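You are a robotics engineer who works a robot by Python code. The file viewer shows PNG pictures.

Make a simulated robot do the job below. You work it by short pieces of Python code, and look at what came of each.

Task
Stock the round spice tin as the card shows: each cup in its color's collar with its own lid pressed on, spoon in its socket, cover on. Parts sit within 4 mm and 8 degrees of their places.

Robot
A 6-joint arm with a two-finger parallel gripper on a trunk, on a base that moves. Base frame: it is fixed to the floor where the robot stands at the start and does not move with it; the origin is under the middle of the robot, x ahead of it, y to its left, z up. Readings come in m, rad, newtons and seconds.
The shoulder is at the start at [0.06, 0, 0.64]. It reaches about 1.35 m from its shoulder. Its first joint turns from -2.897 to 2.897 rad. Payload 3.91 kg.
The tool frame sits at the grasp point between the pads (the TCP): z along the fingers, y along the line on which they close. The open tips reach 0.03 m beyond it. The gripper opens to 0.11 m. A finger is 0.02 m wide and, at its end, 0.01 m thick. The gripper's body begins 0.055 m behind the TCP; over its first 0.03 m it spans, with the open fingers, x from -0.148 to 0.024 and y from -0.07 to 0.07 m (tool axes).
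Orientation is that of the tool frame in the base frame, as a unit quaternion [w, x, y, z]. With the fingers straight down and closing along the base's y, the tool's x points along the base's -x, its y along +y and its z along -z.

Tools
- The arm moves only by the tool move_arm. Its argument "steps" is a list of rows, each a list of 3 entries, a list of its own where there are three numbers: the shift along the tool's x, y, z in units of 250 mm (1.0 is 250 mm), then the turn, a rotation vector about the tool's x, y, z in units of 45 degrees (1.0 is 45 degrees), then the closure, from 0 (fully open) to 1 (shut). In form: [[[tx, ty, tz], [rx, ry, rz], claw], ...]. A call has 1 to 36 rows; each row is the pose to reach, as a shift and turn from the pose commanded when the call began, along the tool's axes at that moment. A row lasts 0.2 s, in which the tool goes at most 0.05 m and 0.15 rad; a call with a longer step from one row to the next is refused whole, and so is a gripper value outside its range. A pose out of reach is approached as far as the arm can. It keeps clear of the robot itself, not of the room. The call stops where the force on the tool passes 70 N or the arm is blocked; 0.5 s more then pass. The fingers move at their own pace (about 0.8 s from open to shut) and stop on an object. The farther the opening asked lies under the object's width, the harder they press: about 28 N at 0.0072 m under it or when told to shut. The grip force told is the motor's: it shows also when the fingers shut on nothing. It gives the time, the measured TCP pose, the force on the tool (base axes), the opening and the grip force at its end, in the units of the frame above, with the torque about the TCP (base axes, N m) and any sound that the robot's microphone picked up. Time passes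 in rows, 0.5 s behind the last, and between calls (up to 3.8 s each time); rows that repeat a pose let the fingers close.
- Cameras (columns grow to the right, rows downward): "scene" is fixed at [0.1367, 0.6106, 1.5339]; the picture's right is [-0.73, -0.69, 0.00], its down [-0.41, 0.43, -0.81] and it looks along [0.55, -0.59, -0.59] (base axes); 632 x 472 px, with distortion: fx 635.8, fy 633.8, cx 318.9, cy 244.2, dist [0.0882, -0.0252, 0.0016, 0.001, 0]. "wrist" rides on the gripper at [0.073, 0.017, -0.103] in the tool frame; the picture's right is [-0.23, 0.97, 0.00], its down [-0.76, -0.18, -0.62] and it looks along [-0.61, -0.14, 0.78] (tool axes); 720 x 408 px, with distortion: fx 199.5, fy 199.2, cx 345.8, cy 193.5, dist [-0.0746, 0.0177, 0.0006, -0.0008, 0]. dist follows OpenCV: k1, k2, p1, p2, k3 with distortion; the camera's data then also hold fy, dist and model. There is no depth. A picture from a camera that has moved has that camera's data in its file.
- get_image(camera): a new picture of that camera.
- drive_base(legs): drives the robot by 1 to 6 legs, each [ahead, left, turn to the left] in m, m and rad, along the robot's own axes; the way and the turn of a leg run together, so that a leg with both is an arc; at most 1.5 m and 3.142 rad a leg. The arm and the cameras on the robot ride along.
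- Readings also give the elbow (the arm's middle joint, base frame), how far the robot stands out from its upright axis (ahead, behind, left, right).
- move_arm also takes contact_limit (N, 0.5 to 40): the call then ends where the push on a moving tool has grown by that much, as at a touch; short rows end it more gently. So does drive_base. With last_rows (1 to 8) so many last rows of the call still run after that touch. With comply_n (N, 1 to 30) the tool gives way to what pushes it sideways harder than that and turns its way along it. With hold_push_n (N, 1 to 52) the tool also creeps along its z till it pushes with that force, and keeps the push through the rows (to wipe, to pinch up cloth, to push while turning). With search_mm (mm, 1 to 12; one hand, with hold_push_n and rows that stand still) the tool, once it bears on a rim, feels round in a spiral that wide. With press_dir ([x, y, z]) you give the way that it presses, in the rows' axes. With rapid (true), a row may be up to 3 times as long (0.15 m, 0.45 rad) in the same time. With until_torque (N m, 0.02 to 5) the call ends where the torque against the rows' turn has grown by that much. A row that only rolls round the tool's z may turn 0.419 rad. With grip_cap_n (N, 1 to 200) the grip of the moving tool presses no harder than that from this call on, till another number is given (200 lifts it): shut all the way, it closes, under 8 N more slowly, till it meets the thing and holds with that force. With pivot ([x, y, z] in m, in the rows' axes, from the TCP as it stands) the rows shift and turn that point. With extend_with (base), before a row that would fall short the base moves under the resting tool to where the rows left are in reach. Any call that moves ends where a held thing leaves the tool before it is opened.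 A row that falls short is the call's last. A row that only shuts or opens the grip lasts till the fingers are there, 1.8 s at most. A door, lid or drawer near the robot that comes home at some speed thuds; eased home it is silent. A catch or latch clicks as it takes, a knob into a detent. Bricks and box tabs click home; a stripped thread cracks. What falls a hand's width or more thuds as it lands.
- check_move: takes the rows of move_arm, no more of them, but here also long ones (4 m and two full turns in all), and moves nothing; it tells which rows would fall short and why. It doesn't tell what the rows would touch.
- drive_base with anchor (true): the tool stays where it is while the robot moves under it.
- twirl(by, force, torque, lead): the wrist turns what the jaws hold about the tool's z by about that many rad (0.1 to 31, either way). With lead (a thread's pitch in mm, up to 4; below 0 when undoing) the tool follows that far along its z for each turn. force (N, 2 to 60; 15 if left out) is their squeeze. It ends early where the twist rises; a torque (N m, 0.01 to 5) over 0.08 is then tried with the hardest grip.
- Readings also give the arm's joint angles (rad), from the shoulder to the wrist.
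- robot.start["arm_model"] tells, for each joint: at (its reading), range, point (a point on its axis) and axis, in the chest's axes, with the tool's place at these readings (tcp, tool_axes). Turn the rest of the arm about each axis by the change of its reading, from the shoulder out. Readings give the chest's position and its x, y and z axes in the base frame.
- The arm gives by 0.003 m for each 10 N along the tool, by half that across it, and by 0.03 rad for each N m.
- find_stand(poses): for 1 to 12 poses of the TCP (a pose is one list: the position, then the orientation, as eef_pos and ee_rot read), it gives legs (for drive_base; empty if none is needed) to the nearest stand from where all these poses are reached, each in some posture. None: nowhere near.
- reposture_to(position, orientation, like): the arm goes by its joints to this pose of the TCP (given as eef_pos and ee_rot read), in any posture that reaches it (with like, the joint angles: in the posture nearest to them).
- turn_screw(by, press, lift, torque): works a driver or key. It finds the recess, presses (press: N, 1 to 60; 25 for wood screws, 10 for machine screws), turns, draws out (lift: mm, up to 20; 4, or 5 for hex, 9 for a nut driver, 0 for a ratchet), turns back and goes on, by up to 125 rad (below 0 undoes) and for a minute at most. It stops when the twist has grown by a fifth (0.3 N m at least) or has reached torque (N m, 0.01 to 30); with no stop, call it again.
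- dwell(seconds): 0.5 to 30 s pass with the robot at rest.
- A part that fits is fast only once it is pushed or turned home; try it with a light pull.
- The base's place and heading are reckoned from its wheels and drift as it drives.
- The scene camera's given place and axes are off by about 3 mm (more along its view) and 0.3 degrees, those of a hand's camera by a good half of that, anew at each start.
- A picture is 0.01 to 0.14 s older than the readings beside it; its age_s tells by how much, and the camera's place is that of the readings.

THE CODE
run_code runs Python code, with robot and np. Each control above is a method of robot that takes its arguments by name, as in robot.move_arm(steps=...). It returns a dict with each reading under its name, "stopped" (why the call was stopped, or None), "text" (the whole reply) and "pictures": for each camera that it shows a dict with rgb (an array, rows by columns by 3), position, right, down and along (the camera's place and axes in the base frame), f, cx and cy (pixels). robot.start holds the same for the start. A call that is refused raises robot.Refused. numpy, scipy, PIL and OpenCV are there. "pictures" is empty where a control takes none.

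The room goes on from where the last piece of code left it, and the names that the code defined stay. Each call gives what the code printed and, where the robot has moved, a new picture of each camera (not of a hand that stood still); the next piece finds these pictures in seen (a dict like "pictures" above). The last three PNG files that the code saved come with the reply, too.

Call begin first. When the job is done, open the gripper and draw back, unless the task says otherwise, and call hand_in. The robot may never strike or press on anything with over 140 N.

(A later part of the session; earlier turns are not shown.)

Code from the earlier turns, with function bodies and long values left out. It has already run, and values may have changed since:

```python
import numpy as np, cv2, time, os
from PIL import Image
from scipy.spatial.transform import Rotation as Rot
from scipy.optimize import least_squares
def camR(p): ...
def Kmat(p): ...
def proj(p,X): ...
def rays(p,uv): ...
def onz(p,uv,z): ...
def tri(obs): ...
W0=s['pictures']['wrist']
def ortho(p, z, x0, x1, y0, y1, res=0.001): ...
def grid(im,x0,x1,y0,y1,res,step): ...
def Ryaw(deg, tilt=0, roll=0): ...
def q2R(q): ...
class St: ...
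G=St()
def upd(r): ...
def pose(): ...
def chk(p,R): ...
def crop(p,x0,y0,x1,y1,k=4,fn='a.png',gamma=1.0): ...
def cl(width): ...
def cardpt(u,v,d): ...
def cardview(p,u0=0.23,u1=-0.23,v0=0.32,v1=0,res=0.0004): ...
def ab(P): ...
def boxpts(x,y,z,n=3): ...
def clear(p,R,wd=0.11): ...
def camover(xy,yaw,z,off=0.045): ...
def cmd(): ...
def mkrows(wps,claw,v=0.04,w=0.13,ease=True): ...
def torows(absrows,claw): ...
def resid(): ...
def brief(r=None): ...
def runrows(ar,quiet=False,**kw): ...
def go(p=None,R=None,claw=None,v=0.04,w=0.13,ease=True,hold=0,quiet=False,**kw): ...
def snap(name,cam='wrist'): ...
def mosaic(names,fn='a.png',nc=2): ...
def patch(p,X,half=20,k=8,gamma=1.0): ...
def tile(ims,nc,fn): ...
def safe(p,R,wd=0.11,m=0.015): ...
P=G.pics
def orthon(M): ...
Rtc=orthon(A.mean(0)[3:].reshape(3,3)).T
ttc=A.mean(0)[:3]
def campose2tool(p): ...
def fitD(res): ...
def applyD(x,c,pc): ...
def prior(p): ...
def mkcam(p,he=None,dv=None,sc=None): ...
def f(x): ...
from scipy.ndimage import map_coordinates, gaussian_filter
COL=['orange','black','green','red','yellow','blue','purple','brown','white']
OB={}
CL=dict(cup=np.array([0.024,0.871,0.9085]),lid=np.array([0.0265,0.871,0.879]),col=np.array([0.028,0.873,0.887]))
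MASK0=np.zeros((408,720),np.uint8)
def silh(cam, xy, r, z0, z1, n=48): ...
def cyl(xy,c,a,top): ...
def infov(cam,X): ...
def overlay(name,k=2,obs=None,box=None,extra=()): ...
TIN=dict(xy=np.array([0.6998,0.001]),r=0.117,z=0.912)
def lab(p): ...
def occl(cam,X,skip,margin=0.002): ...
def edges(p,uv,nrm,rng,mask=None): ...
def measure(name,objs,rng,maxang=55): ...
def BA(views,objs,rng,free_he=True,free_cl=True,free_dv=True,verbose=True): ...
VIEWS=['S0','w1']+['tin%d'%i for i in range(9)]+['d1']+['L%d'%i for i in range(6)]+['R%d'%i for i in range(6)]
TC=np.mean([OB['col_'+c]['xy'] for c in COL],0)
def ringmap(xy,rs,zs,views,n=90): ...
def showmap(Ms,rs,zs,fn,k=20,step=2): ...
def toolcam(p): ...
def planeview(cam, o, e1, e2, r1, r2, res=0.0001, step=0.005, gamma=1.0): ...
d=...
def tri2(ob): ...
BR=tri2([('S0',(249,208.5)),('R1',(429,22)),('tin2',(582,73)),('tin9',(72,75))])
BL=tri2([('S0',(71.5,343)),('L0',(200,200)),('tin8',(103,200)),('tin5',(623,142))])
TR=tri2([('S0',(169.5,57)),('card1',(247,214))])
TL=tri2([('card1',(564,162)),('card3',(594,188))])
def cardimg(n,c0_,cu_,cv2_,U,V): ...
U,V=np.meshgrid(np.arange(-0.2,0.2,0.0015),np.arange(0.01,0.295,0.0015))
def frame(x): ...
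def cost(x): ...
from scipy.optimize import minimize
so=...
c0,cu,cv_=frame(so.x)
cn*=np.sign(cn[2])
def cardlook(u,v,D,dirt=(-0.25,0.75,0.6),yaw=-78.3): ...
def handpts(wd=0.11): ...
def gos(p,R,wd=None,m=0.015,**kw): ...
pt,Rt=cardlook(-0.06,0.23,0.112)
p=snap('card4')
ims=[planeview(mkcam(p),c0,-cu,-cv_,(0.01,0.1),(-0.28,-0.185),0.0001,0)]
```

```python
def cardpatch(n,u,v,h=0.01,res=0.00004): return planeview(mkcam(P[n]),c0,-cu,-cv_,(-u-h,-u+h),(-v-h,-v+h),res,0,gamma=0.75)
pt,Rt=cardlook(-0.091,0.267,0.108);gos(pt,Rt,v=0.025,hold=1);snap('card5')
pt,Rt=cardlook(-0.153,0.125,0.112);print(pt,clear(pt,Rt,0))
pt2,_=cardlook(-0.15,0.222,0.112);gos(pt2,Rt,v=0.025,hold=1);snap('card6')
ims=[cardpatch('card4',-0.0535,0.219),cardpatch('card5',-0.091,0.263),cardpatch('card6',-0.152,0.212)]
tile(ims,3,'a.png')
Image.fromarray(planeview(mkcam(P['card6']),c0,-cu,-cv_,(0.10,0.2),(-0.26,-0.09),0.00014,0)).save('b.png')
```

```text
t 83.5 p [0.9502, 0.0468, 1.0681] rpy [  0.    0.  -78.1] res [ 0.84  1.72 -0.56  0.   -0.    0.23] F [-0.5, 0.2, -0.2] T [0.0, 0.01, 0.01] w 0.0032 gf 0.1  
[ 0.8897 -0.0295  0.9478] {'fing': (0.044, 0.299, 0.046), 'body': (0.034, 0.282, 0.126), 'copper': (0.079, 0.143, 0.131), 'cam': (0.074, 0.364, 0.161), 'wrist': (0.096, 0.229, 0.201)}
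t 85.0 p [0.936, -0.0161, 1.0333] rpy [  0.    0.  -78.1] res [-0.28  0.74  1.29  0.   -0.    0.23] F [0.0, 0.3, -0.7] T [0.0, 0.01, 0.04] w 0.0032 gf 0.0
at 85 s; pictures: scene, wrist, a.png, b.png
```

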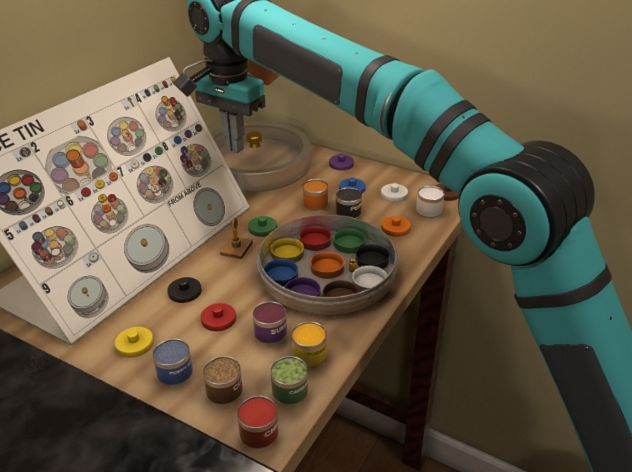

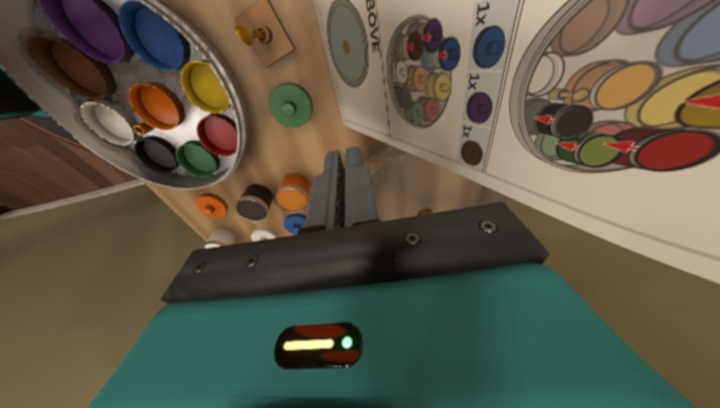

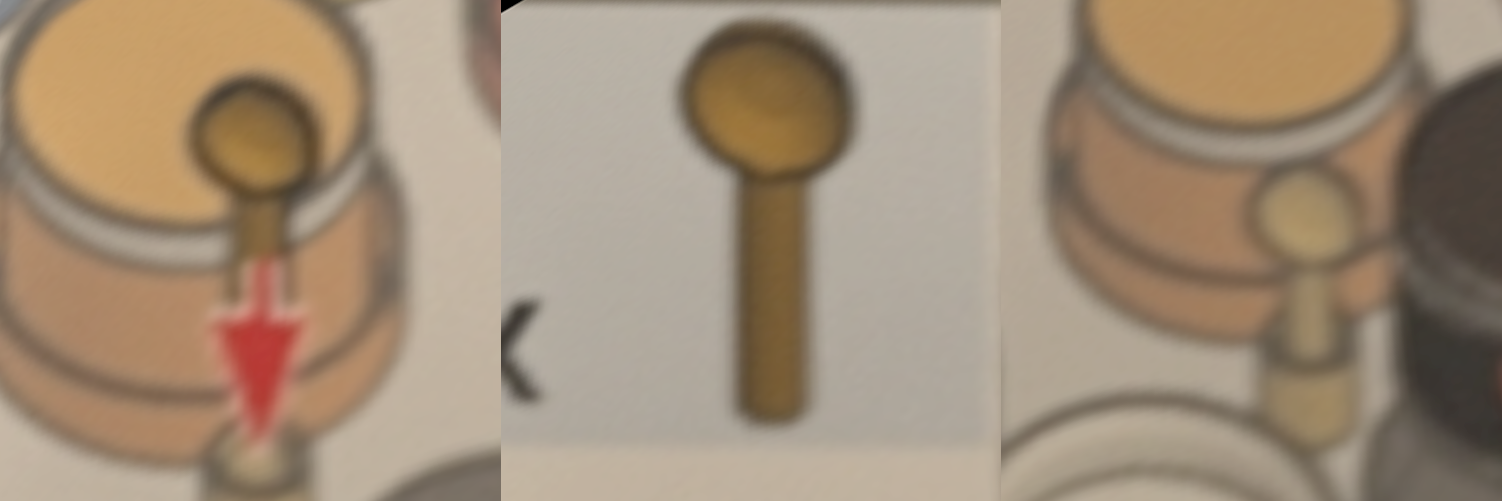

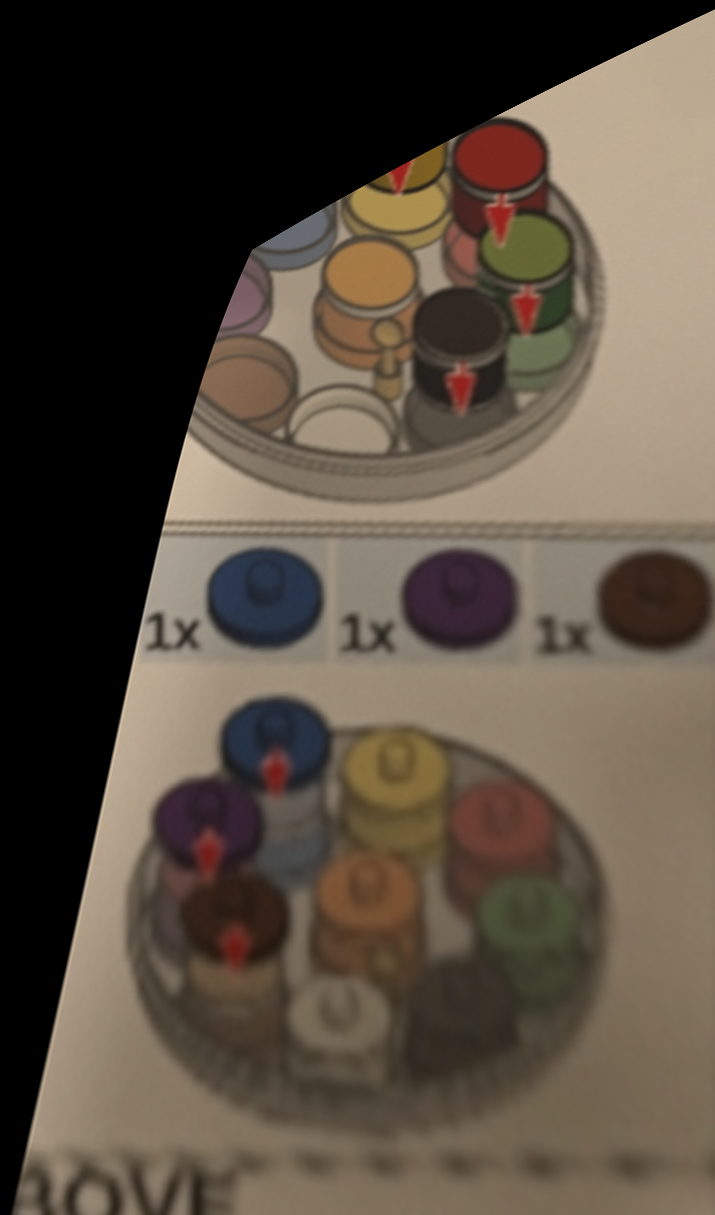

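```python
gos([0.80,-0.04,1.04],G.cmd[1],quiet=True)
gos([0.635,-0.155,1.0],Ryaw(20),claw=1-0.01/0.11,quiet=True)
go([0.635,-0.155,0.915],v=0.02,hold=2);snap('z0')
F0=np.array(G.last['force'])
for z in [0.909,0.907,0.905,0.904,0.903,0.902,0.901,0.900,0.899,0.898,0.897,0.896]:
    r=go([0.635,-0.155,z],hold=2)
    if r['force'][2]>3.5 or r['stopped']: break
snap('z1')
zt=G.cmd[0][2]
go([0.635,-0.155,0.93],v=0.01)
```

```text
t 93.2 p [0.6354, -0.1557, 0.9167] rpy [ 0.1 -0.1 20.1] res [ 0.4  -0.7   1.7   0.13 -0.09  0.15] F [0.2, 1.1, 0.2] T [-0.01, 0.02, -0.01] w 0.0102 gf 0.0  ['mean force: [0.16, -0.33, -0.02]']
t 94.1 p [0.6361, -0.1559, 0.9103] rpy [ 0.1 -0.1 20.1] res [ 1.1  -0.9   1.3   0.13 -0.09  0.15] F [0.5, -0.2, 0.7] T [-0.01, -0.05, 0.01] w 0.0102 gf 0.0  ['mean force: [0.03, -0.25, -0.11]']
t 94.7 p [0.6346, -0.1556, 0.9079] rpy [ 0.1 -0.1 20.1] res [-0.4  -0.6   0.9   0.13 -0.09  0.15] F [0.2, -0.2, -0.3] T [0.01, -0.01, 0.03] w 0.0102 gf 0.0  ['mean force: [-0.07, 0.05, -0.48]']
t 95.4 p [0.6346, -0.1551, 0.9048] rpy [ 0.1 -0.1 20.1] res [-0.4  -0.1  -0.2   0.13 -0.09  0.15] F [0.1, 0.6, 0.3] T [0.0, 0.0, 0.01] w 0.0102 gf 0.1  ['mean force: [-0.22, -0.45, -0.04]']
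t 96.4 p [0.635, -0.1546, 0.9044] rpy [ 0.1 -0.1 20.1] res [ 0.    0.4   0.4   0.13 -0.09  0.15] F [-0.4, -0.1, 0.3] T [-0.01, 0.0, 0.0] w 0.0102 gf 0.0  ['mean force: [-0.06, -0.26, -0.01]']
t 97.0 p [0.6346, -0.1542, 0.9035] rpy [ 0.1 -0.1 20.1] res [-0.4   0.8   0.5   0.13 -0.09  0.15] F [0.0, 0.4, -0.3] T [0.03, -0.04, -0.02] w 0.0102 gf 0.1  ['mean force: [-0.18, 0.05, 0.04]']
t 97.7 p [0.6356, -0.1554, 0.9027] rpy [ 0.1 -0.1 20.1] res [ 0.6  -0.4   0.7   0.13 -0.09  0.15] F [-0.3, 0.0, 0.6] T [0.03, 0.0, 0.0] w 0.0102 gf 0.0  ['mean force: [-0.1, 0.07, 0.22]']
t 98.4 p [0.6355, -0.1556, 0.9015] rpy [ 0.1 -0.1 20.1] res [ 0.5  -0.6   0.5   0.13 -0.09  0.15] F [0.4, 0.4, 0.9] T [-0.02, -0.02, -0.01] w 0.0102 gf 0.0  ['mean force: [-0.09, 0.17, -0.12]']
t 99.5 p [0.6351, -0.1557, 0.9011] rpy [ 0.1 -0.1 20.1] res [ 0.1  -0.7   1.1   0.13 -0.09  0.15] F [-0.3, -0.9, -0.6] T [0.02, 0.03, 0.02] w 0.0102 gf 0.1  ['mean force: [-0.16, -0.23, -0.21]']
t 100.1 p [0.6357, -0.1555, 0.8997] rpy [ 0.1 -0.1 20.1] res [ 0.7  -0.5   0.7   0.13 -0.09  0.15] F [-0.5, 0.1, 0.7] T [-0.05, 0.0, -0.04] w 0.0102 gf 0.0  ['mean force: [-0.47, -0.26, 1.09]']
t 100.8 p [0.6357, -0.1554, 0.8997] rpy [-0.  -0.1 20.1] res [ 0.7  -0.4   1.7   0.02 -0.11  0.15] F [-1.4, -1.4, 3.2] T [-0.04, 0.03, -0.01] w 0.0102 gf 0.0  ['mean force: [-0.13, -0.79, 3.34]']
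t 101.5 p [0.6358, -0.1554, 0.8997] rpy [ 0.   0.  20.3] res [ 0.8  -0.4   2.7   0.   -0.    0.28] F [-1.5, -0.8, 5.4] T [-0.06, 0.05, 0.0] w 0.0102 gf 0.0  ['mean force: [-1.16, -0.24, 5.72]']
t 103.1 p [0.6343, -0.1557, 0.9298] rpy [ 0.1 -0.2 20.3] res [-0.7  -0.7  -0.2   0.15 -0.21  0.28] F [-0.1, 0.9, 0.0] T [-0.03, 0.04, -0.02] w 0.0102 gf 0.0
at 103 s; pictures: scene, wrist
```

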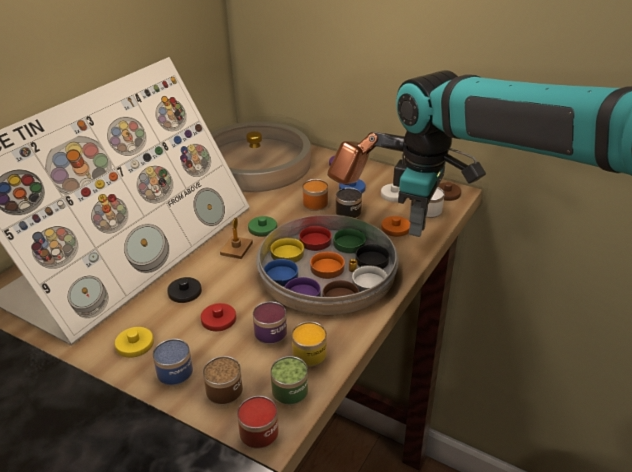

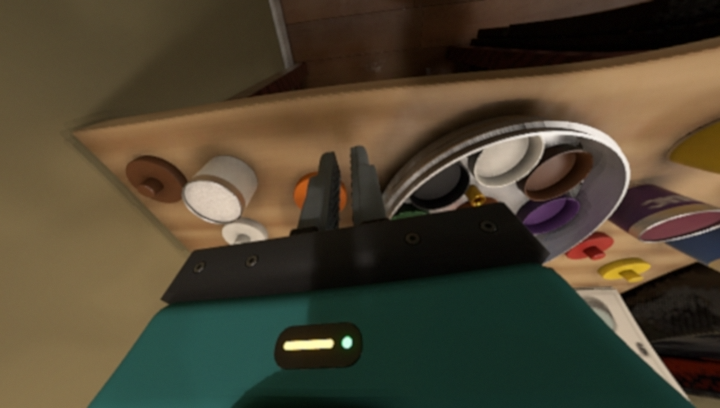

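```python
TIP=0.025;ZT=0.8745
def fmask(wd):
    m=np.zeros((408,720),np.uint8);tcam=toolcam(W0)
    cv2.fillPoly(m,[np.array([(60,408),(150,305),(158,295),(190,243),(448,205),(505,199),(536,228),(553,256),(720,408)])],1)
    for sg in(1,-1):
        for bx in [boxpts((-.01,.01),(sg*wd/2,sg*(wd/2+.0095)),(-.045,.0255),2),boxpts((-.01,.01),(sg*wd/2,sg*(wd/2+.0145)),(-.05,-.003),2)]:
            cv2.fillConvexPoly(m,cv2.convexHull(np.round(proj(tcam,bx)).astype(np.int32)),1)
    return cv2.dilate(m,np.ones((3,3),np.uint8))
def snap(name,cam='wrist',free=True):
    r=robot.get_image(camera=cam);p=dict(r['pictures'][cam]);p['tcp'],p['R']=pose();p['cmd']=G.cmd if free else None;p['w']=G.last['grip_width']
    if cam=='wrist': p['mask']=fmask(p['w'])
    P[name]=p;return p
def fitview(name,objs,rngs=(3,2,1.5),verbose=True):
    # per-view pose from known objects
    p=P[name];mkcam(p);sp,sr=p['prior'][2]*1.5,p['prior'][3]*1.5;x=p.get('dv',np.zeros(6)).copy()
    for rng in rngs:
        p['dv']=x;m=measure(name,objs,rng)
        if not m: print('nothing seen');return x
        X=np.vstack([cyl(OB[t[0]]['xy'],OB[t[0]].get('c',CL[OB[t[0]]['cls']]),t[1],t[2]) for t in m]);e,nr,w=[np.concatenate([t[k] for t in m]) for k in(3,4,5)]
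        def f(x):
            r=(((proj(mkcam(p,dv=x),X)-e)*nr).sum(1)+G.eb[0])*w;c=0.15*rng+0.15
            return np.r_[np.sign(r)*c*np.sqrt(np.log1p((r/c)**2))/0.8,x[:3]/sp,x[3:]/sr]
        so=least_squares(f,x,diff_step=None,x_scale=1.0,jac='3-point');x=so.x
    p['dv']=x;t,R=mkcam(p)['tool']
    if verbose: print(name,'n',len(X),'med',np.median(abs(so.fun[:-6])*.8).round(2),'dv',x.round(2),'tool-cmd',((t-G.cmd[0])*1000).round(2),np.degrees(Rot.from_matrix(R@G.cmd[1].T).as_rotvec()).round(2))
    return x
def fitobj(names,n,rngs=(4,2.5,1.5,1.5),free=(),verbose=True):
    # xy (and optionally 'r','z') of one cylinder from views
    o=OB[n];xy0=o['xy'].copy()
    if isinstance(names,str): names=[names]
    for rng in rngs:
        c=o.get('c',CL[o['cls']]).copy();ms=[(mkcam(P[v]),m[0]) for v in names for m in [measure(v,[n],rng,70)] if m]
        if not ms: print('not seen',n);return
        def cc(x): return c+np.array([x[2]*('r' in free),x[3]*('z' in free),x[3]*('z' in free)])/1000
        def f(x): return np.concatenate([(((proj(cam,cyl(o['xy']+x[:2]/1000,cc(x),t[1],t[2]))-t[3])*t[4]).sum(1)+G.eb[int(cam['f']>300)])*t[5] for cam,t in ms]+[x*0.02])
        so=least_squares(f,np.zeros(4),loss='cauchy',f_scale=0.15*rng+0.15);o['xy']=o['xy']+so.x[:2]/1000
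        if free: o['c']=cc(so.x)
    if verbose: print(n,'xy',o['xy'],'moved',((o['xy']-xy0)*1000).round(2),'n',len(so.fun)-4,'med',np.median(abs(so.fun)).round(2),o.get('c',''))
    return o['xy']
def show(name,objs=None,box=(220,20,480,240),k=5,fn='a.png',extra=()): Image.fromarray(overlay(name,k,objs,box,extra)).save(fn)
go([0.635,-0.155,1.0],v=0.03,quiet=True)
xy=OB['cup_orange']['xy'];Rg=Ryaw(0)
print(clear(np.r_[xy,0.921],Rg,0.066))
gos(np.r_[xy,1.0],Rg,claw=cl(0.064),quiet=True)
gos(np.r_[xy,0.955],Rg,v=0.02,hold=1)
snap('a1');fitview('a1',[n for n in OB if n!='cup_orange']);fitobj('a1','cup_orange');show('a1')
```

```text
{'fing': (0.082, 0.167, 0.019), 'body': (0.098, 0.14, 0.099), 'copper': (0.062, 0.139, 0.104), 'cam': (0.19, 0.221, 0.134), 'wrist': (0.144, 0.137, 0.174)}
t 107.8 p [0.8519, -0.1323, 0.9554] rpy [-0.1 -0.2  0.3] res [-0.77 -0.29  0.4  -0.11 -0.23  0.34] F [0.1, -0.3, 0.2] T [0.04, 0.0, 0.05] w 0.0643 gf 0.1  
a1 n 240 med 0.13 dv [-1.16 -0.54  0.48  0.01  0.01  0.04] tool-cmd [-1.28 -0.58  0.79] [-0.04 -0.15  0.27]
cup_orange xy [ 0.8533 -0.1322] moved [ 0.64 -0.23] n 47 med 0.22
at 108 s; pictures: scene, wrist, a.png
```

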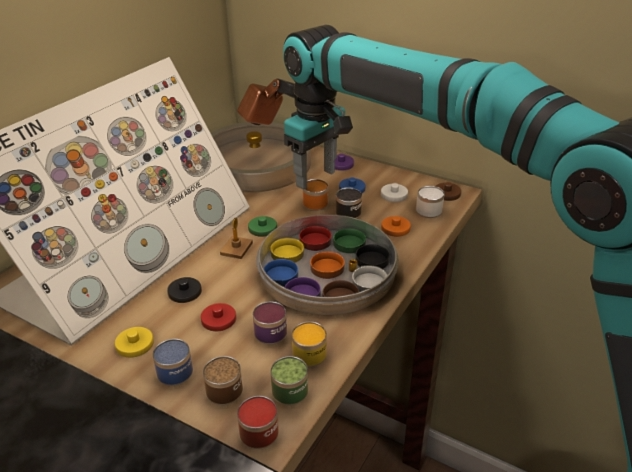

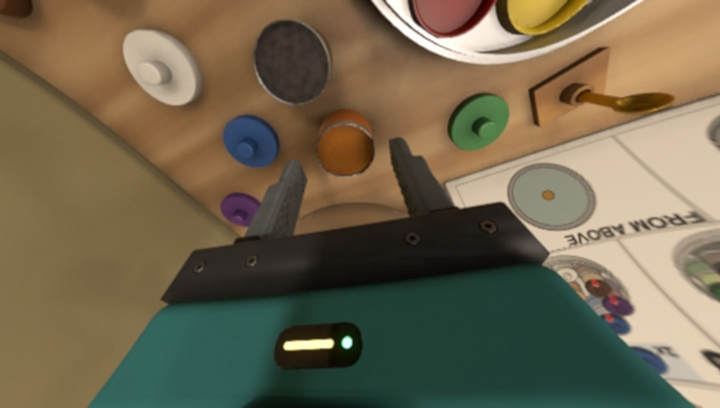

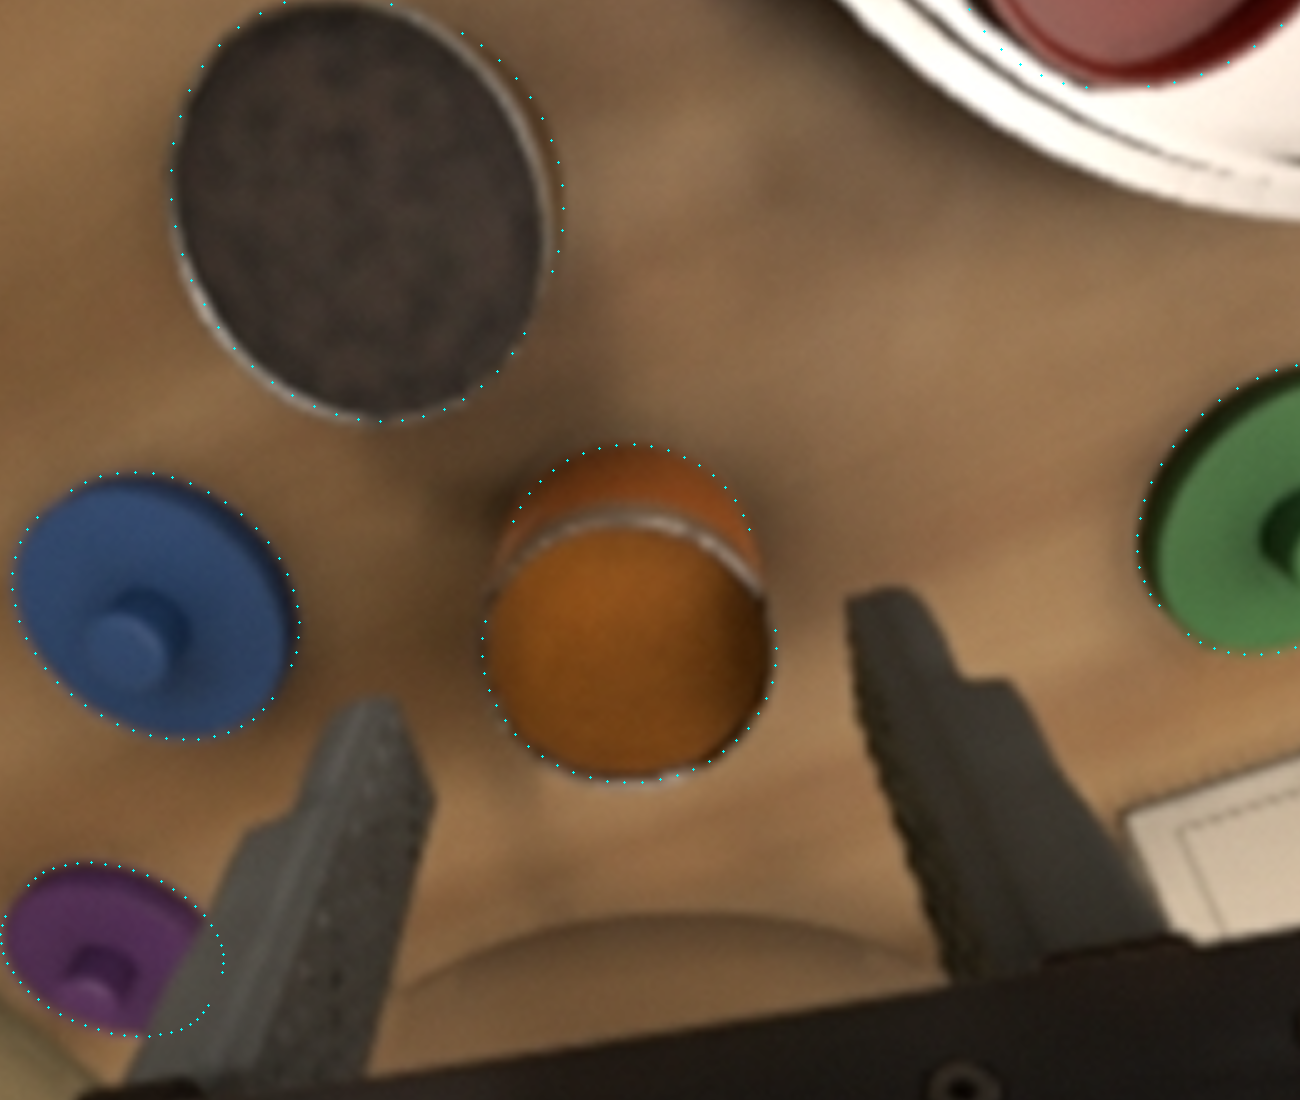

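```python
def tooloff(name): return mkcam(P[name])['tool'][0]-P[name]['cmd'][0]
def grip(width,rows=5,**kw):
    G.claw=cl(width);return runrows([G.cmd]*rows,**kw)
off=tooloff('a1');tgt=np.r_[OB['cup_orange']['xy'],0.921]-off*[1,1,0.5]
go(tgt,v=0.012,hold=1)
snap('a2');fitview('a2',[n for n in OB if n!='cup_orange']);fitobj('a2','cup_orange')
print('cup in tool',mkcam(P['a2'])['tool'][1].T@(np.r_[OB['cup_orange']['xy'],0.9135]-mkcam(P['a2'])['tool'][0]))
grip(0.052,2,quiet=True);grip(0.043,4)
snap('a3')
go(tgt+[0,0,0.075],v=0.015,hold=1)
snap('a4')
tile([overlay(n,4,['cup_orange'],(260,70,440,240)) for n in ['a2','a3','a4']],2,'a.png')
```

```text
t 109.3 p [0.8549, -0.132, 0.922] rpy [-0.1 -0.1  0.3] res [ 0.31 -0.33  1.39 -0.11 -0.11  0.34] F [-0.3, -0.8, -0.2] T [0.04, -0.01, 0.02] w 0.0643 gf 0.0  
a2 n 205 med 0.15 dv [-0.68 -0.22  0.67  0.04  0.01  0.03] tool-cmd [-0.67 -0.33  1.02] [-0.02 -0.06  0.28]
cup_orange xy [ 0.8535 -0.1322] moved [0.19 0.06] n 43 med 0.24 
cup in tool [ 0.0004 -0.0002  0.0081]
t 111.2 p [0.8544, -0.1315, 0.9222] rpy [ 0.1  0.  -0.2] res [-0.19  0.17  1.59  0.11 -0.   -0.23] F [-0.5, 0.3, 0.2] T [0.0, -0.03, 0.02] w 0.0473 gf 16.7  ['mean force: [-0.07, 0.0, 0.01]']
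t 113.3 p [0.855, -0.1317, 0.9955] rpy [ 0.1  0.  -0.2] res [ 0.41 -0.03 -0.11  0.11 -0.   -0.23] F [0.1, 0.0, -0.5] T [0.01, -0.02, 0.03] w 0.0473 gf 16.5
at 113 s; pictures: scene, wrist, a.png
```

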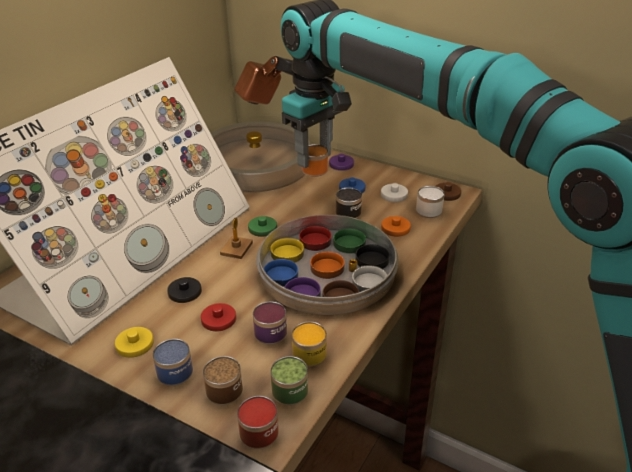

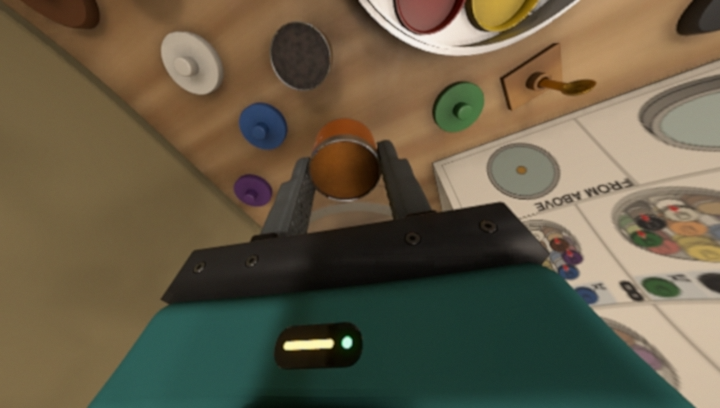

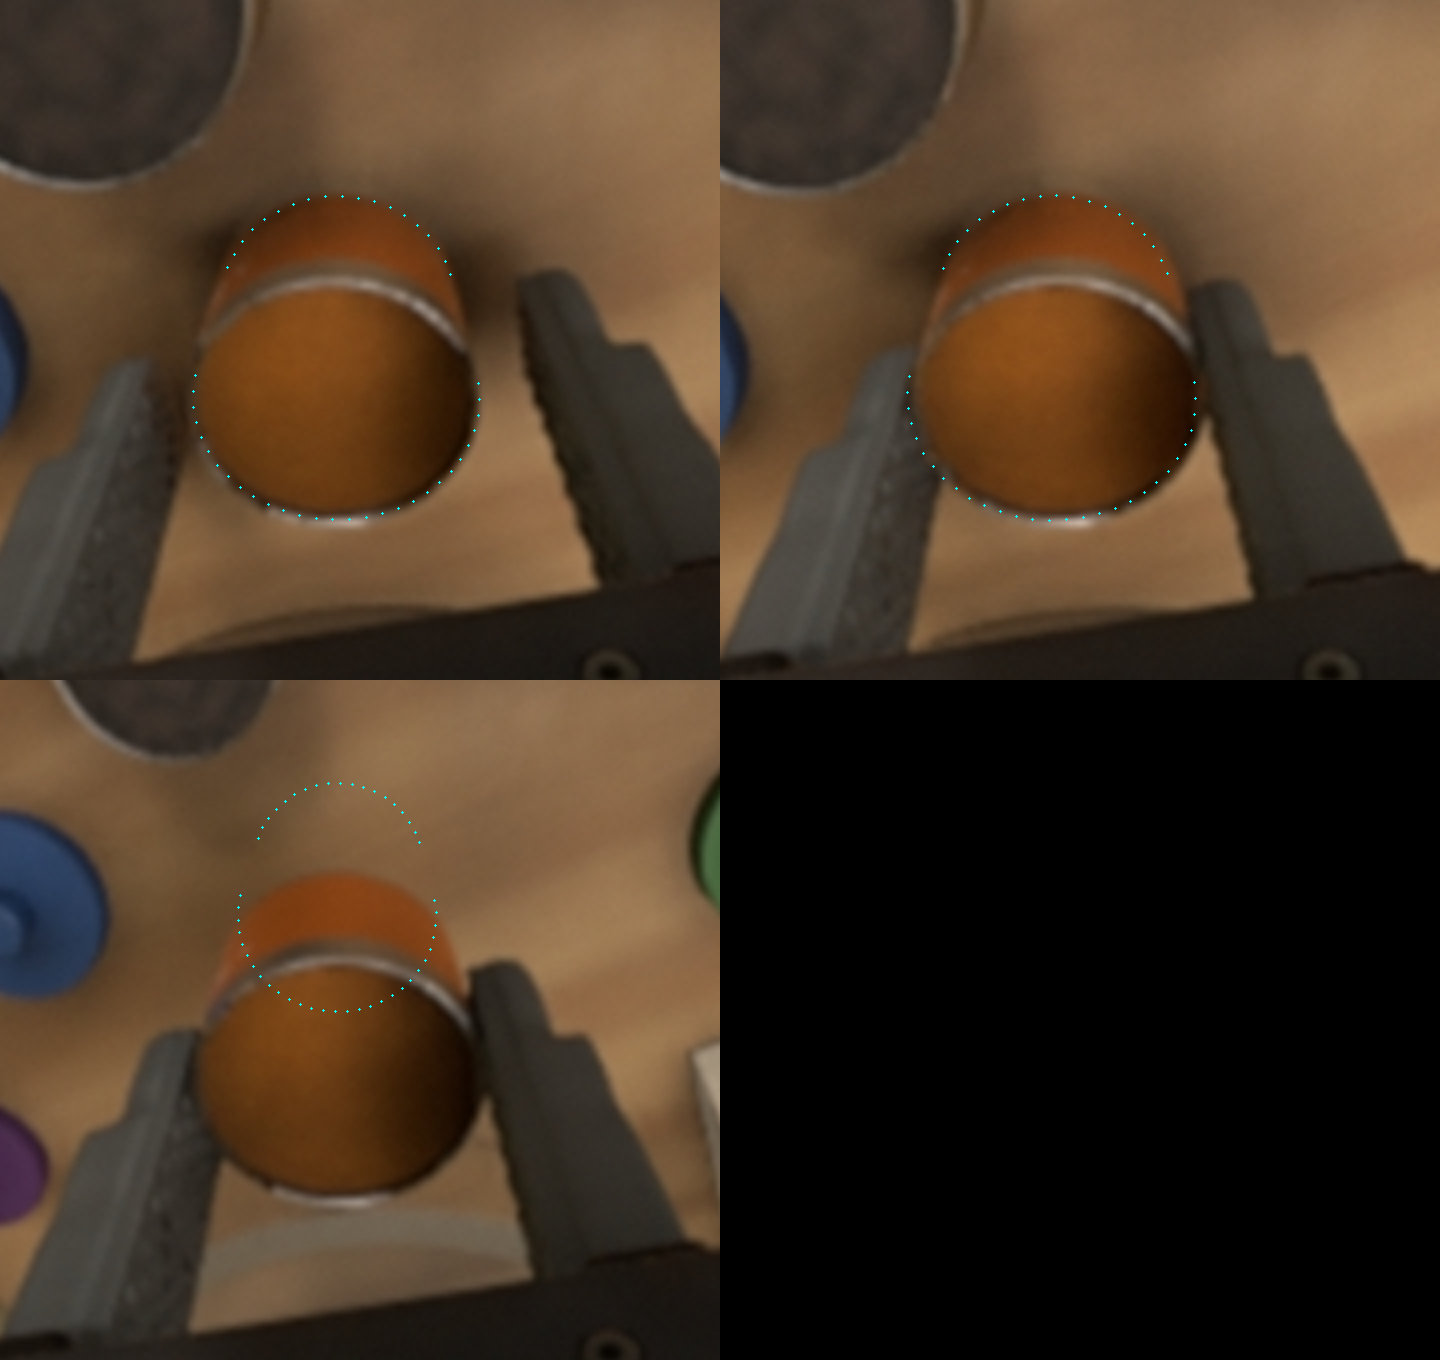

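```python
del OB['cup_orange']
def ridge(p,uv,nrm,rng,mask=None):
    L=lab(p);S_=L[...,0]-0.6*np.hypot(L[...,1],L[...,2]);ts=np.arange(-rng-2.5,rng+2.51,0.25)
    U=uv[:,None,:]+nrm[:,None,:]*ts[None,:,None];H,W=S_.shape
    ok=(U[...,0].min(1)>1)&(U[...,0].max(1)<W-2)&(U[...,1].min(1)>1)&(U[...,1].max(1)<H-2)
    pr=map_coordinates(S_,[U[...,1],U[...,0]],order=3,mode='nearest');pr=gaussian_filter(pr,(0,1.2))
    g=pr[:,8:-8]-0.5*(pr[:,:-16]+pr[:,16:]);tt=ts[8:-8];i=np.argmax(g,1);ii=np.arange(len(uv))
    ok&=(i>0)&(i<len(tt)-1);i=np.clip(i,1,len(tt)-2)
    a,b,c=g[ii,i-1],g[ii,i],g[ii,i+1];t=tt[i]+0.25*np.clip(0.5*(a-c)/(a-2*b+c-1e-9),-1,1)
    e=uv+nrm*t[:,None]
    if mask is not None: ok&=map_coordinates(mask,[e[:,1],e[:,0]],order=0,mode='nearest')==0
    return e,b,ok&(b>2.5)
def circ(c,r,a): return np.c_[c[0]+r*np.cos(a),c[1]+r*np.sin(a),np.full(len(a),c[2])]
def fitrim(cams,c,r,free=(0,1),rngs=(3,2,1.5),verbose=True):
    x=np.r_[c,r]*1000;a0=np.arange(72)*2*np.pi/72;free=list(free)
    for rng in rngs:
        D=[]
        for cam in cams:
            X=circ(x[:3]/1000,x[3]/1000,a0);uv=proj(cam,X);tg=proj(cam,circ(x[:3]/1000,x[3]/1000,a0+.01))-uv;tg/=np.linalg.norm(tg,axis=1)[:,None];nr=np.c_[tg[:,1],-tg[:,0]]
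            e,b,ok=ridge(cam,uv,nr,rng,cam.get('mask',MASK0) if cam['f']<300 else None);ok&=infov(cam,X)
            if ok.sum()>5: D.append((cam,a0[ok],e[ok],nr[ok],np.minimum(b[ok]/8,1)))
        def f(d):
            y=x.copy();y[free]+=d
            return np.concatenate([((proj(cam,circ(y[:3]/1000,y[3]/1000,a))-e)*nr).sum(1)*w for cam,a,e,nr,w in D]+[d*0.02])
        so=least_squares(f,np.zeros(len(free)),loss='cauchy',f_scale=0.1*rng+0.1);x[free]+=so.x
    if verbose: print('rim',x.round(2),'n',len(so.fun),'med',np.median(abs(so.fun)).round(2))
    return x/1000
for v in P.values(): lab(v)
LV=['L0','L1','L2','L3','L4','tin3','tin6']
for c in COL[1:]:
    vs=LV if OB['cup_'+c]['xy'][1]>0 else ['R1','R2','R3','R4','R5','a1','a2']
    print(c,OB['cup_'+c]['xy']);x=fitrim([mkcam(P[v]) for v in vs],np.r_[OB['cup_'+c]['xy'],0.914],0.0235,(0,1,2,3))
for n in ['a2','a3','a4']:
    fitrim([toolcam(P[n])],[0,0,0.0075],0.0235,(0,1));fitrim([toolcam(P[n])],[0,0,0.0075],0.0235,(0,1,2))
```

```text
black [ 0.7861 -0.1516]
rim [ 786.11 -151.59  913.62   23.72] n 452 med 0.24
green [0.561  0.2244]
rim [560.78 224.7  914.57  23.36] n 369 med 0.22
red [0.5416 0.297 ]
rim [541.96 297.25 914.5   23.77] n 319 med 0.27
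yellow [0.5876 0.1589]
rim [587.59 159.17 914.91  23.42] n 309 med 0.29
blue [0.6996 0.3083]
rim [699.68 308.93 915.93  23.48] n 170 med 0.19
purple [0.6596 0.1673]
rim [659.47 167.27 914.84  23.85] n 386 med 0.32
brown [0.625  0.2837]
rim [625.36 284.17 914.82  24.13] n 299 med 0.28
white [ 0.6796 -0.2597]
rim [ 679.68 -259.19  913.13   21.45] n 307 med 0.23
rim [ 0.48 -0.54  7.5  23.5 ] n 67 med 0.16
rim [ 1.24  0.18  5.63 23.5 ] n 69 med 0.28
rim [ 0.52  0.38  7.5  23.5 ] n 48 med 0.22
rim [ 1.09  0.44  6.27 23.5 ] n 49 med 0.12
rim [ 0.53  0.39  7.5  23.5 ] n 47 med 0.19
rim [ 0.89  0.42  6.77 23.5 ] n 49 med 0.1
at 113 s; pictures: none, as the robot has not moved
```

```python
RIM=0.0236
def cols(): return [n for n in OB if n.startswith('col_')]+['socket']
def holdmask(p,ct,r,h):
    tcam=toolcam(W0);a=np.arange(36)*np.pi/18
    pts=np.vstack([circ(ct,r+0.001,a),circ(ct+np.array([0,0,h]),r+0.001,a)])
    m=p['mask'].copy();cv2.fillConvexPoly(m,cv2.convexHull(np.round(proj(tcam,pts)).astype(np.int32)),1);return m
def aligncup(name,target,zg):
    p=snap(name);lab(p);x=fitrim([toolcam(p)],[0,0,zg],RIM,(0,1),verbose=False);x3=fitrim([toolcam(p)],x[:3],RIM,(0,1,2),(1.5,1.5),verbose=False)
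    p['mask']=holdmask(p,x[:3],0.024,0.04);fitview(name,list(OB))
    t,R=mkcam(p)['tool'];W=t+R@(x[:3]+[0,0,0.04]);err=W[:2]-target
    print('inhand',(x[:3]*1000).round(2),(x3[:3]*1000).round(2),'bottom',W,'err mm',(err*1000).round(2));return err
Rg=Ryaw(0)
go(np.r_[TC,0.995],Rg,v=0.03,quiet=True)
go(np.r_[TC,0.946],Rg,v=0.015,hold=1)
err=aligncup('a5',TC,0.007)
go(G.cmd[0]-np.r_[err,0.004],hold=1)
err=aligncup('a6',TC,0.007);show('a6',box=(160,0,540,240),k=3)
```

```text
t 117.6 p [0.6998, 0.001, 0.9474] rpy [ 0.   0.  -0.2] res [-0.3   0.88  1.4  -0.    0.   -0.23] F [0.0, 0.4, -0.6] T [-0.01, 0.0, -0.02] w 0.0472 gf 16.2  
a5 n 382 med 0.18 dv [-0.65  0.18  0.52  0.02 -0.02 -0.07] tool-cmd [-0.87  0.64  0.88] [ 0.04  0.01 -0.23]
inhand [0.76 0.47 7.  ] [0.63 0.36 7.29] bottom [0.6985 0.0013 0.8999] err mm [-1.63  1.14]
t 118.3 p [0.7006, 0.0009, 0.9437] rpy [ 0.   0.  -0.2] res [-1.13  1.92  1.7  -0.    0.   -0.23] F [0.2, -0.1, 0.0] T [0.0, -0.01, -0.02] w 0.0472 gf 16.2  
a6 n 371 med 0.18 dv [-0.84  0.33  0.33  0.04 -0.01 -0.02] tool-cmd [-1.28  0.97  0.81] [ 0.04 -0.02 -0.23]
inhand [0.78 0.39 7.  ] [0.61 0.35 7.32] bottom [0.6997 0.0004 0.8958] err mm [-0.42  0.26]
at 118 s; pictures: scene, wrist, a.png
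```

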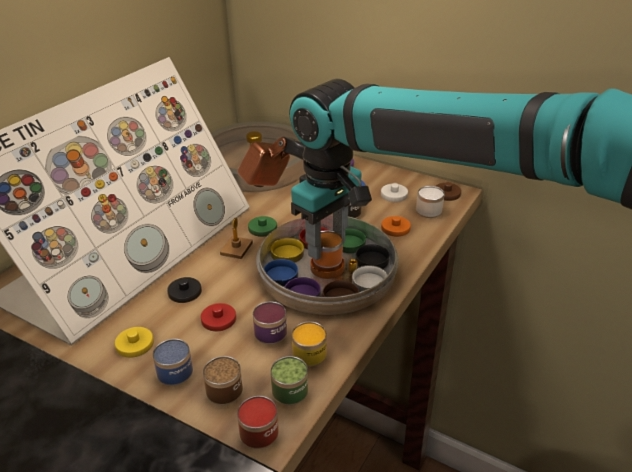

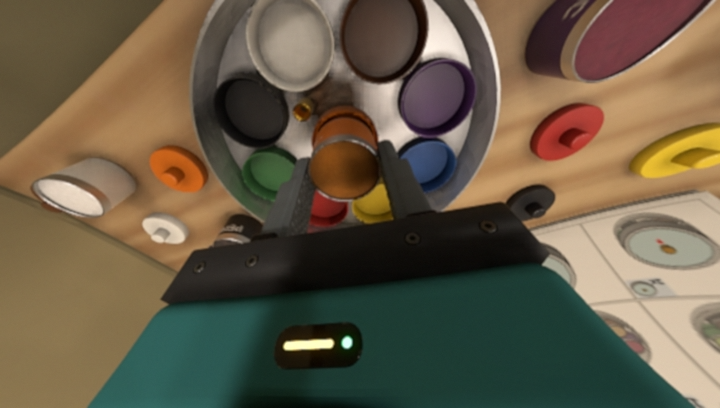

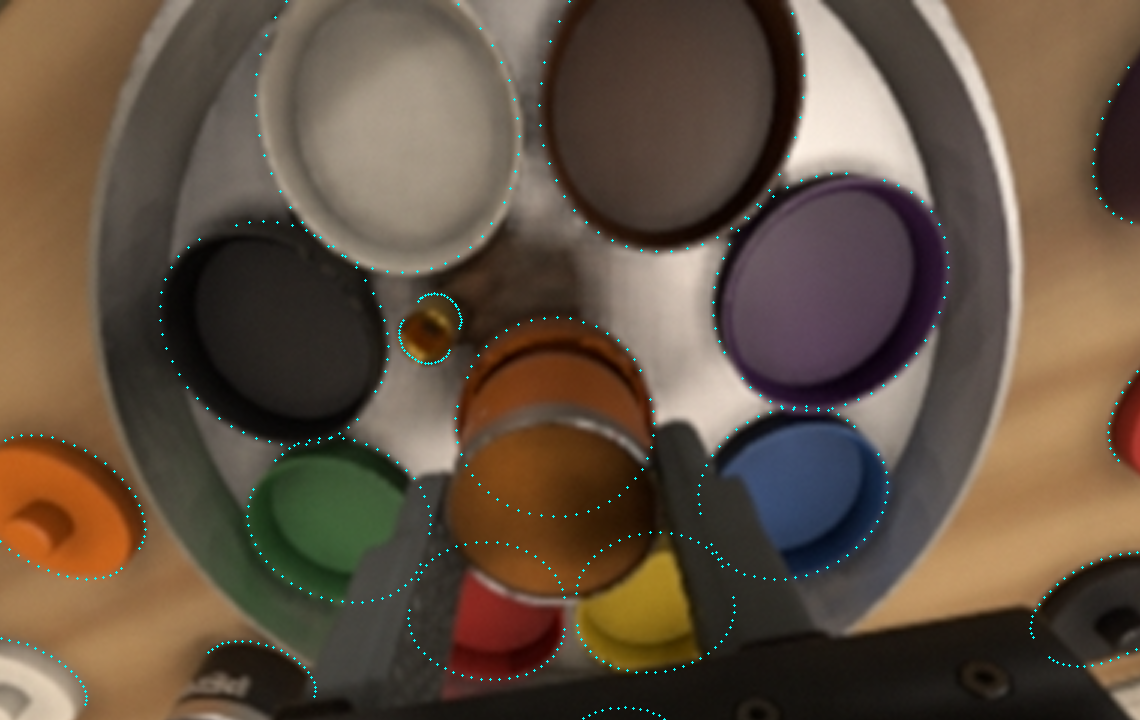

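```python
import re
def mforce(r=None):
    r=r or G.last;m=re.search(r'mean force: \[(.*?)\]',r['text'])
    return np.array([float(t) for t in m.group(1).split(',')]) if m else np.array(r['force'])
def lower(zs,Fmax=3.0,Flat=4.0,hold=2):
    for z in zs:
        r=go(np.r_[G.cmd[0][:2],z],hold=hold,quiet=True,v=0.008);F=mforce()
        print('  z %.4f read %.4f F'%(z,r['eef_pos'][2]),F,'T',r['wrist_torque'],'w',r['grip_width'],[l for l in r['text'].split('\n') if 'sound' in l or 'click' in l or 'thud' in l] or '')
        if F[2]>Fmax or np.hypot(F[0],F[1])>Flat or r['stopped']: return z,F
    return None,F
go(G.cmd[0]-np.r_[err,0],quiet=True)
print(lower([0.937,0.935,0.933,0.930,0.927,0.925,0.924,0.923,0.922,0.921],3))
snap('a7',free=False)
```

```text
z 0.9370 read 0.9382 F [ 0.1   0.23 -0.99] T [0.01, 0.01, 0.02] w 0.0472 
  z 0.9350 read 0.9355 F [ 0.25 -0.4  -1.17] T [0.05, -0.03, 0.01] w 0.0472 
  z 0.9330 read 0.9337 F [-0.02  0.25 -0.73] T [0.03, 0.0, -0.01] w 0.0472 
  z 0.9300 read 0.9313 F [-1.88  1.96  0.12] T [0.07, 0.06, 0.01] w 0.0472 
  z 0.9270 read 0.9262 F [-1.53  2.81  0.04] T [0.06, 0.07, 0.02] w 0.0472 
  z 0.9250 read 0.9259 F [-1.8   2.42  0.31] T [0.06, 0.07, 0.02] w 0.0472 
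  z 0.9240 read 0.9254 F [-1.97  2.14  1.78] T [0.09, 0.04, 0.0] w 0.0472 
  z 0.9230 read 0.9247 F [1.   0.65 5.46] T [0.02, -0.01, 0.01] w 0.0472 
(0.923, array([1.  , 0.65, 5.46]))
at 125 s; pictures: scene, wrist
```

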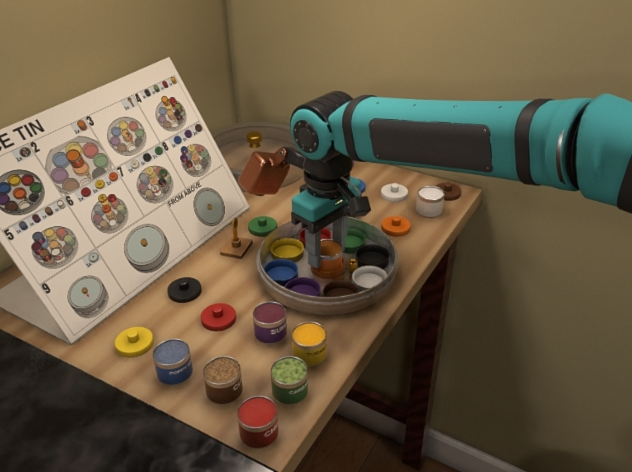

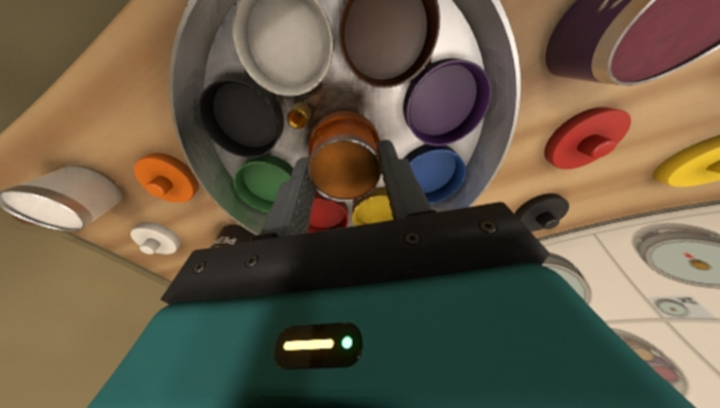

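```python
print(G.last['text'])
lower([0.922,0.921],10,6)
go(np.r_[G.cmd[0][:2],0.9238],hold=1)
grip(0.058,4)
go(np.r_[G.cmd[0][:2],0.975],v=0.015,hold=1)
OB['cup_orange']=dict(xy=TC.copy(),cls='cup',c=CL['cup']+[0,0.004,0.004])
snap('a8');fitview('a8',[n for n in OB if n!='cup_orange']);x=fitrim([mkcam(P['a8'])],np.r_[TC,0.918],RIM,(0,1,2))
snap('s1','scene')
def tinshift(names,verbose=True,apply=False):
    ms=[(mkcam(P[v]),t) for v in names for t in measure(v,cols(),2.5)]
    def f(x):
        c,s_=np.cos(np.radians(x[2])),np.sin(np.radians(x[2]));M=np.array([[c,-s_],[s_,c]])
        return np.concatenate([(((proj(cam,cyl(TC+M@(OB[t[0]]['xy']-TC)+x[:2]/1000,CL[OB[t[0]]['cls']],t[1],t[2]))-t[3])*t[4]).sum(1)+G.eb[int(cam['f']>300)])*t[5] for cam,t in ms])
    so=least_squares(f,np.zeros(3),loss='cauchy',f_scale=0.4)
    if verbose: print('tin shift',names,so.x.round(2),len(so.fun))
    return so.x
tinshift(['S0']);tinshift(['s1'])
show('a8',box=(160,0,540,240),k=3)
```

```text
time_s: 124.5
eef_pos: [0.702, -0.0004, 0.9247]
ee_rot: [0.001, 0.002, 1.0, 0.001]
force: [0.9, 0.6, 5.8]
mean force: [1.0, 0.65, 5.46]
wrist_torque: [0.02, -0.01, 0.01]
grip_width: 0.0472
grip_force: 16.3
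joint angles: [0.0, 0.086, 0.0, 1.74, 0.002, 1.311, 0.003]
elbow: [0.1548, -0.0001, 1.2287]
joints allow a turn about the tool's z of: [2.967, -2.967]
robot x, y, heading: [-0.0033, -0.0039, 0.0]
stands out: [0.851, 0.305, 0.305, 0.305]
chest position: [0.062, -0.0005, 0.6394]
chest axes: [[1.0, -0.0001, -0.0031], [0.0001, 1.0, 0.0], [0.0031, 0.0, 1.0]]
  z 0.9220 read 0.9247 F [ 1.36 -0.06  7.98] T [0.0, 0.0, 0.02] w 0.0472 
  z 0.9210 read 0.9247 F [ 1.07 -0.32 10.01] T [-0.02, -0.01, -0.01] w 0.0472 
t 126.4 p [0.7019, -0.0004, 0.9247] rpy [ 0.   0.  -0.2] res [-0.25  0.88  0.9  -0.    0.   -0.23] F [0.1, 0.6, 3.6] T [0.01, -0.04, -0.01] w 0.0472 gf 16.0  
t 128.0 p [0.7022, -0.0005, 0.9247] rpy [-0.   0.1 -0.2] res [ 0.05  0.78  0.9  -0.    0.11 -0.23] F [0.5, -0.3, 0.8] T [0.03, 0.01, -0.01] w 0.0585 gf 0.0  ['mean force: [-0.23, 0.14, -0.11]']
t 129.6 p [0.7025, -0.0008, 0.9749] rpy [ 0.   0.  -0.2] res [ 0.35  0.48 -0.1  -0.    0.   -0.23] F [1.0, 0.8, 1.2] T [0.03, -0.01, -0.01] w 0.0585 gf 0.1  
a8 n 542 med 0.18 dv [-0.22  0.61  0.02  0.   -0.01 -0.02] tool-cmd [-0.1   0.92 -0.17] [ 0.    0.   -0.27]
rim [698.27   0.61 924.34  23.6 ] n 73 med 0.27
tin shift ['S0'] [ 0.13 -0.23 -0.18] 279
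tin shift ['s1'] [ 0.23 -0.37 -0.13] 258
at 130 s; pictures: scene, wrist, a.png
```

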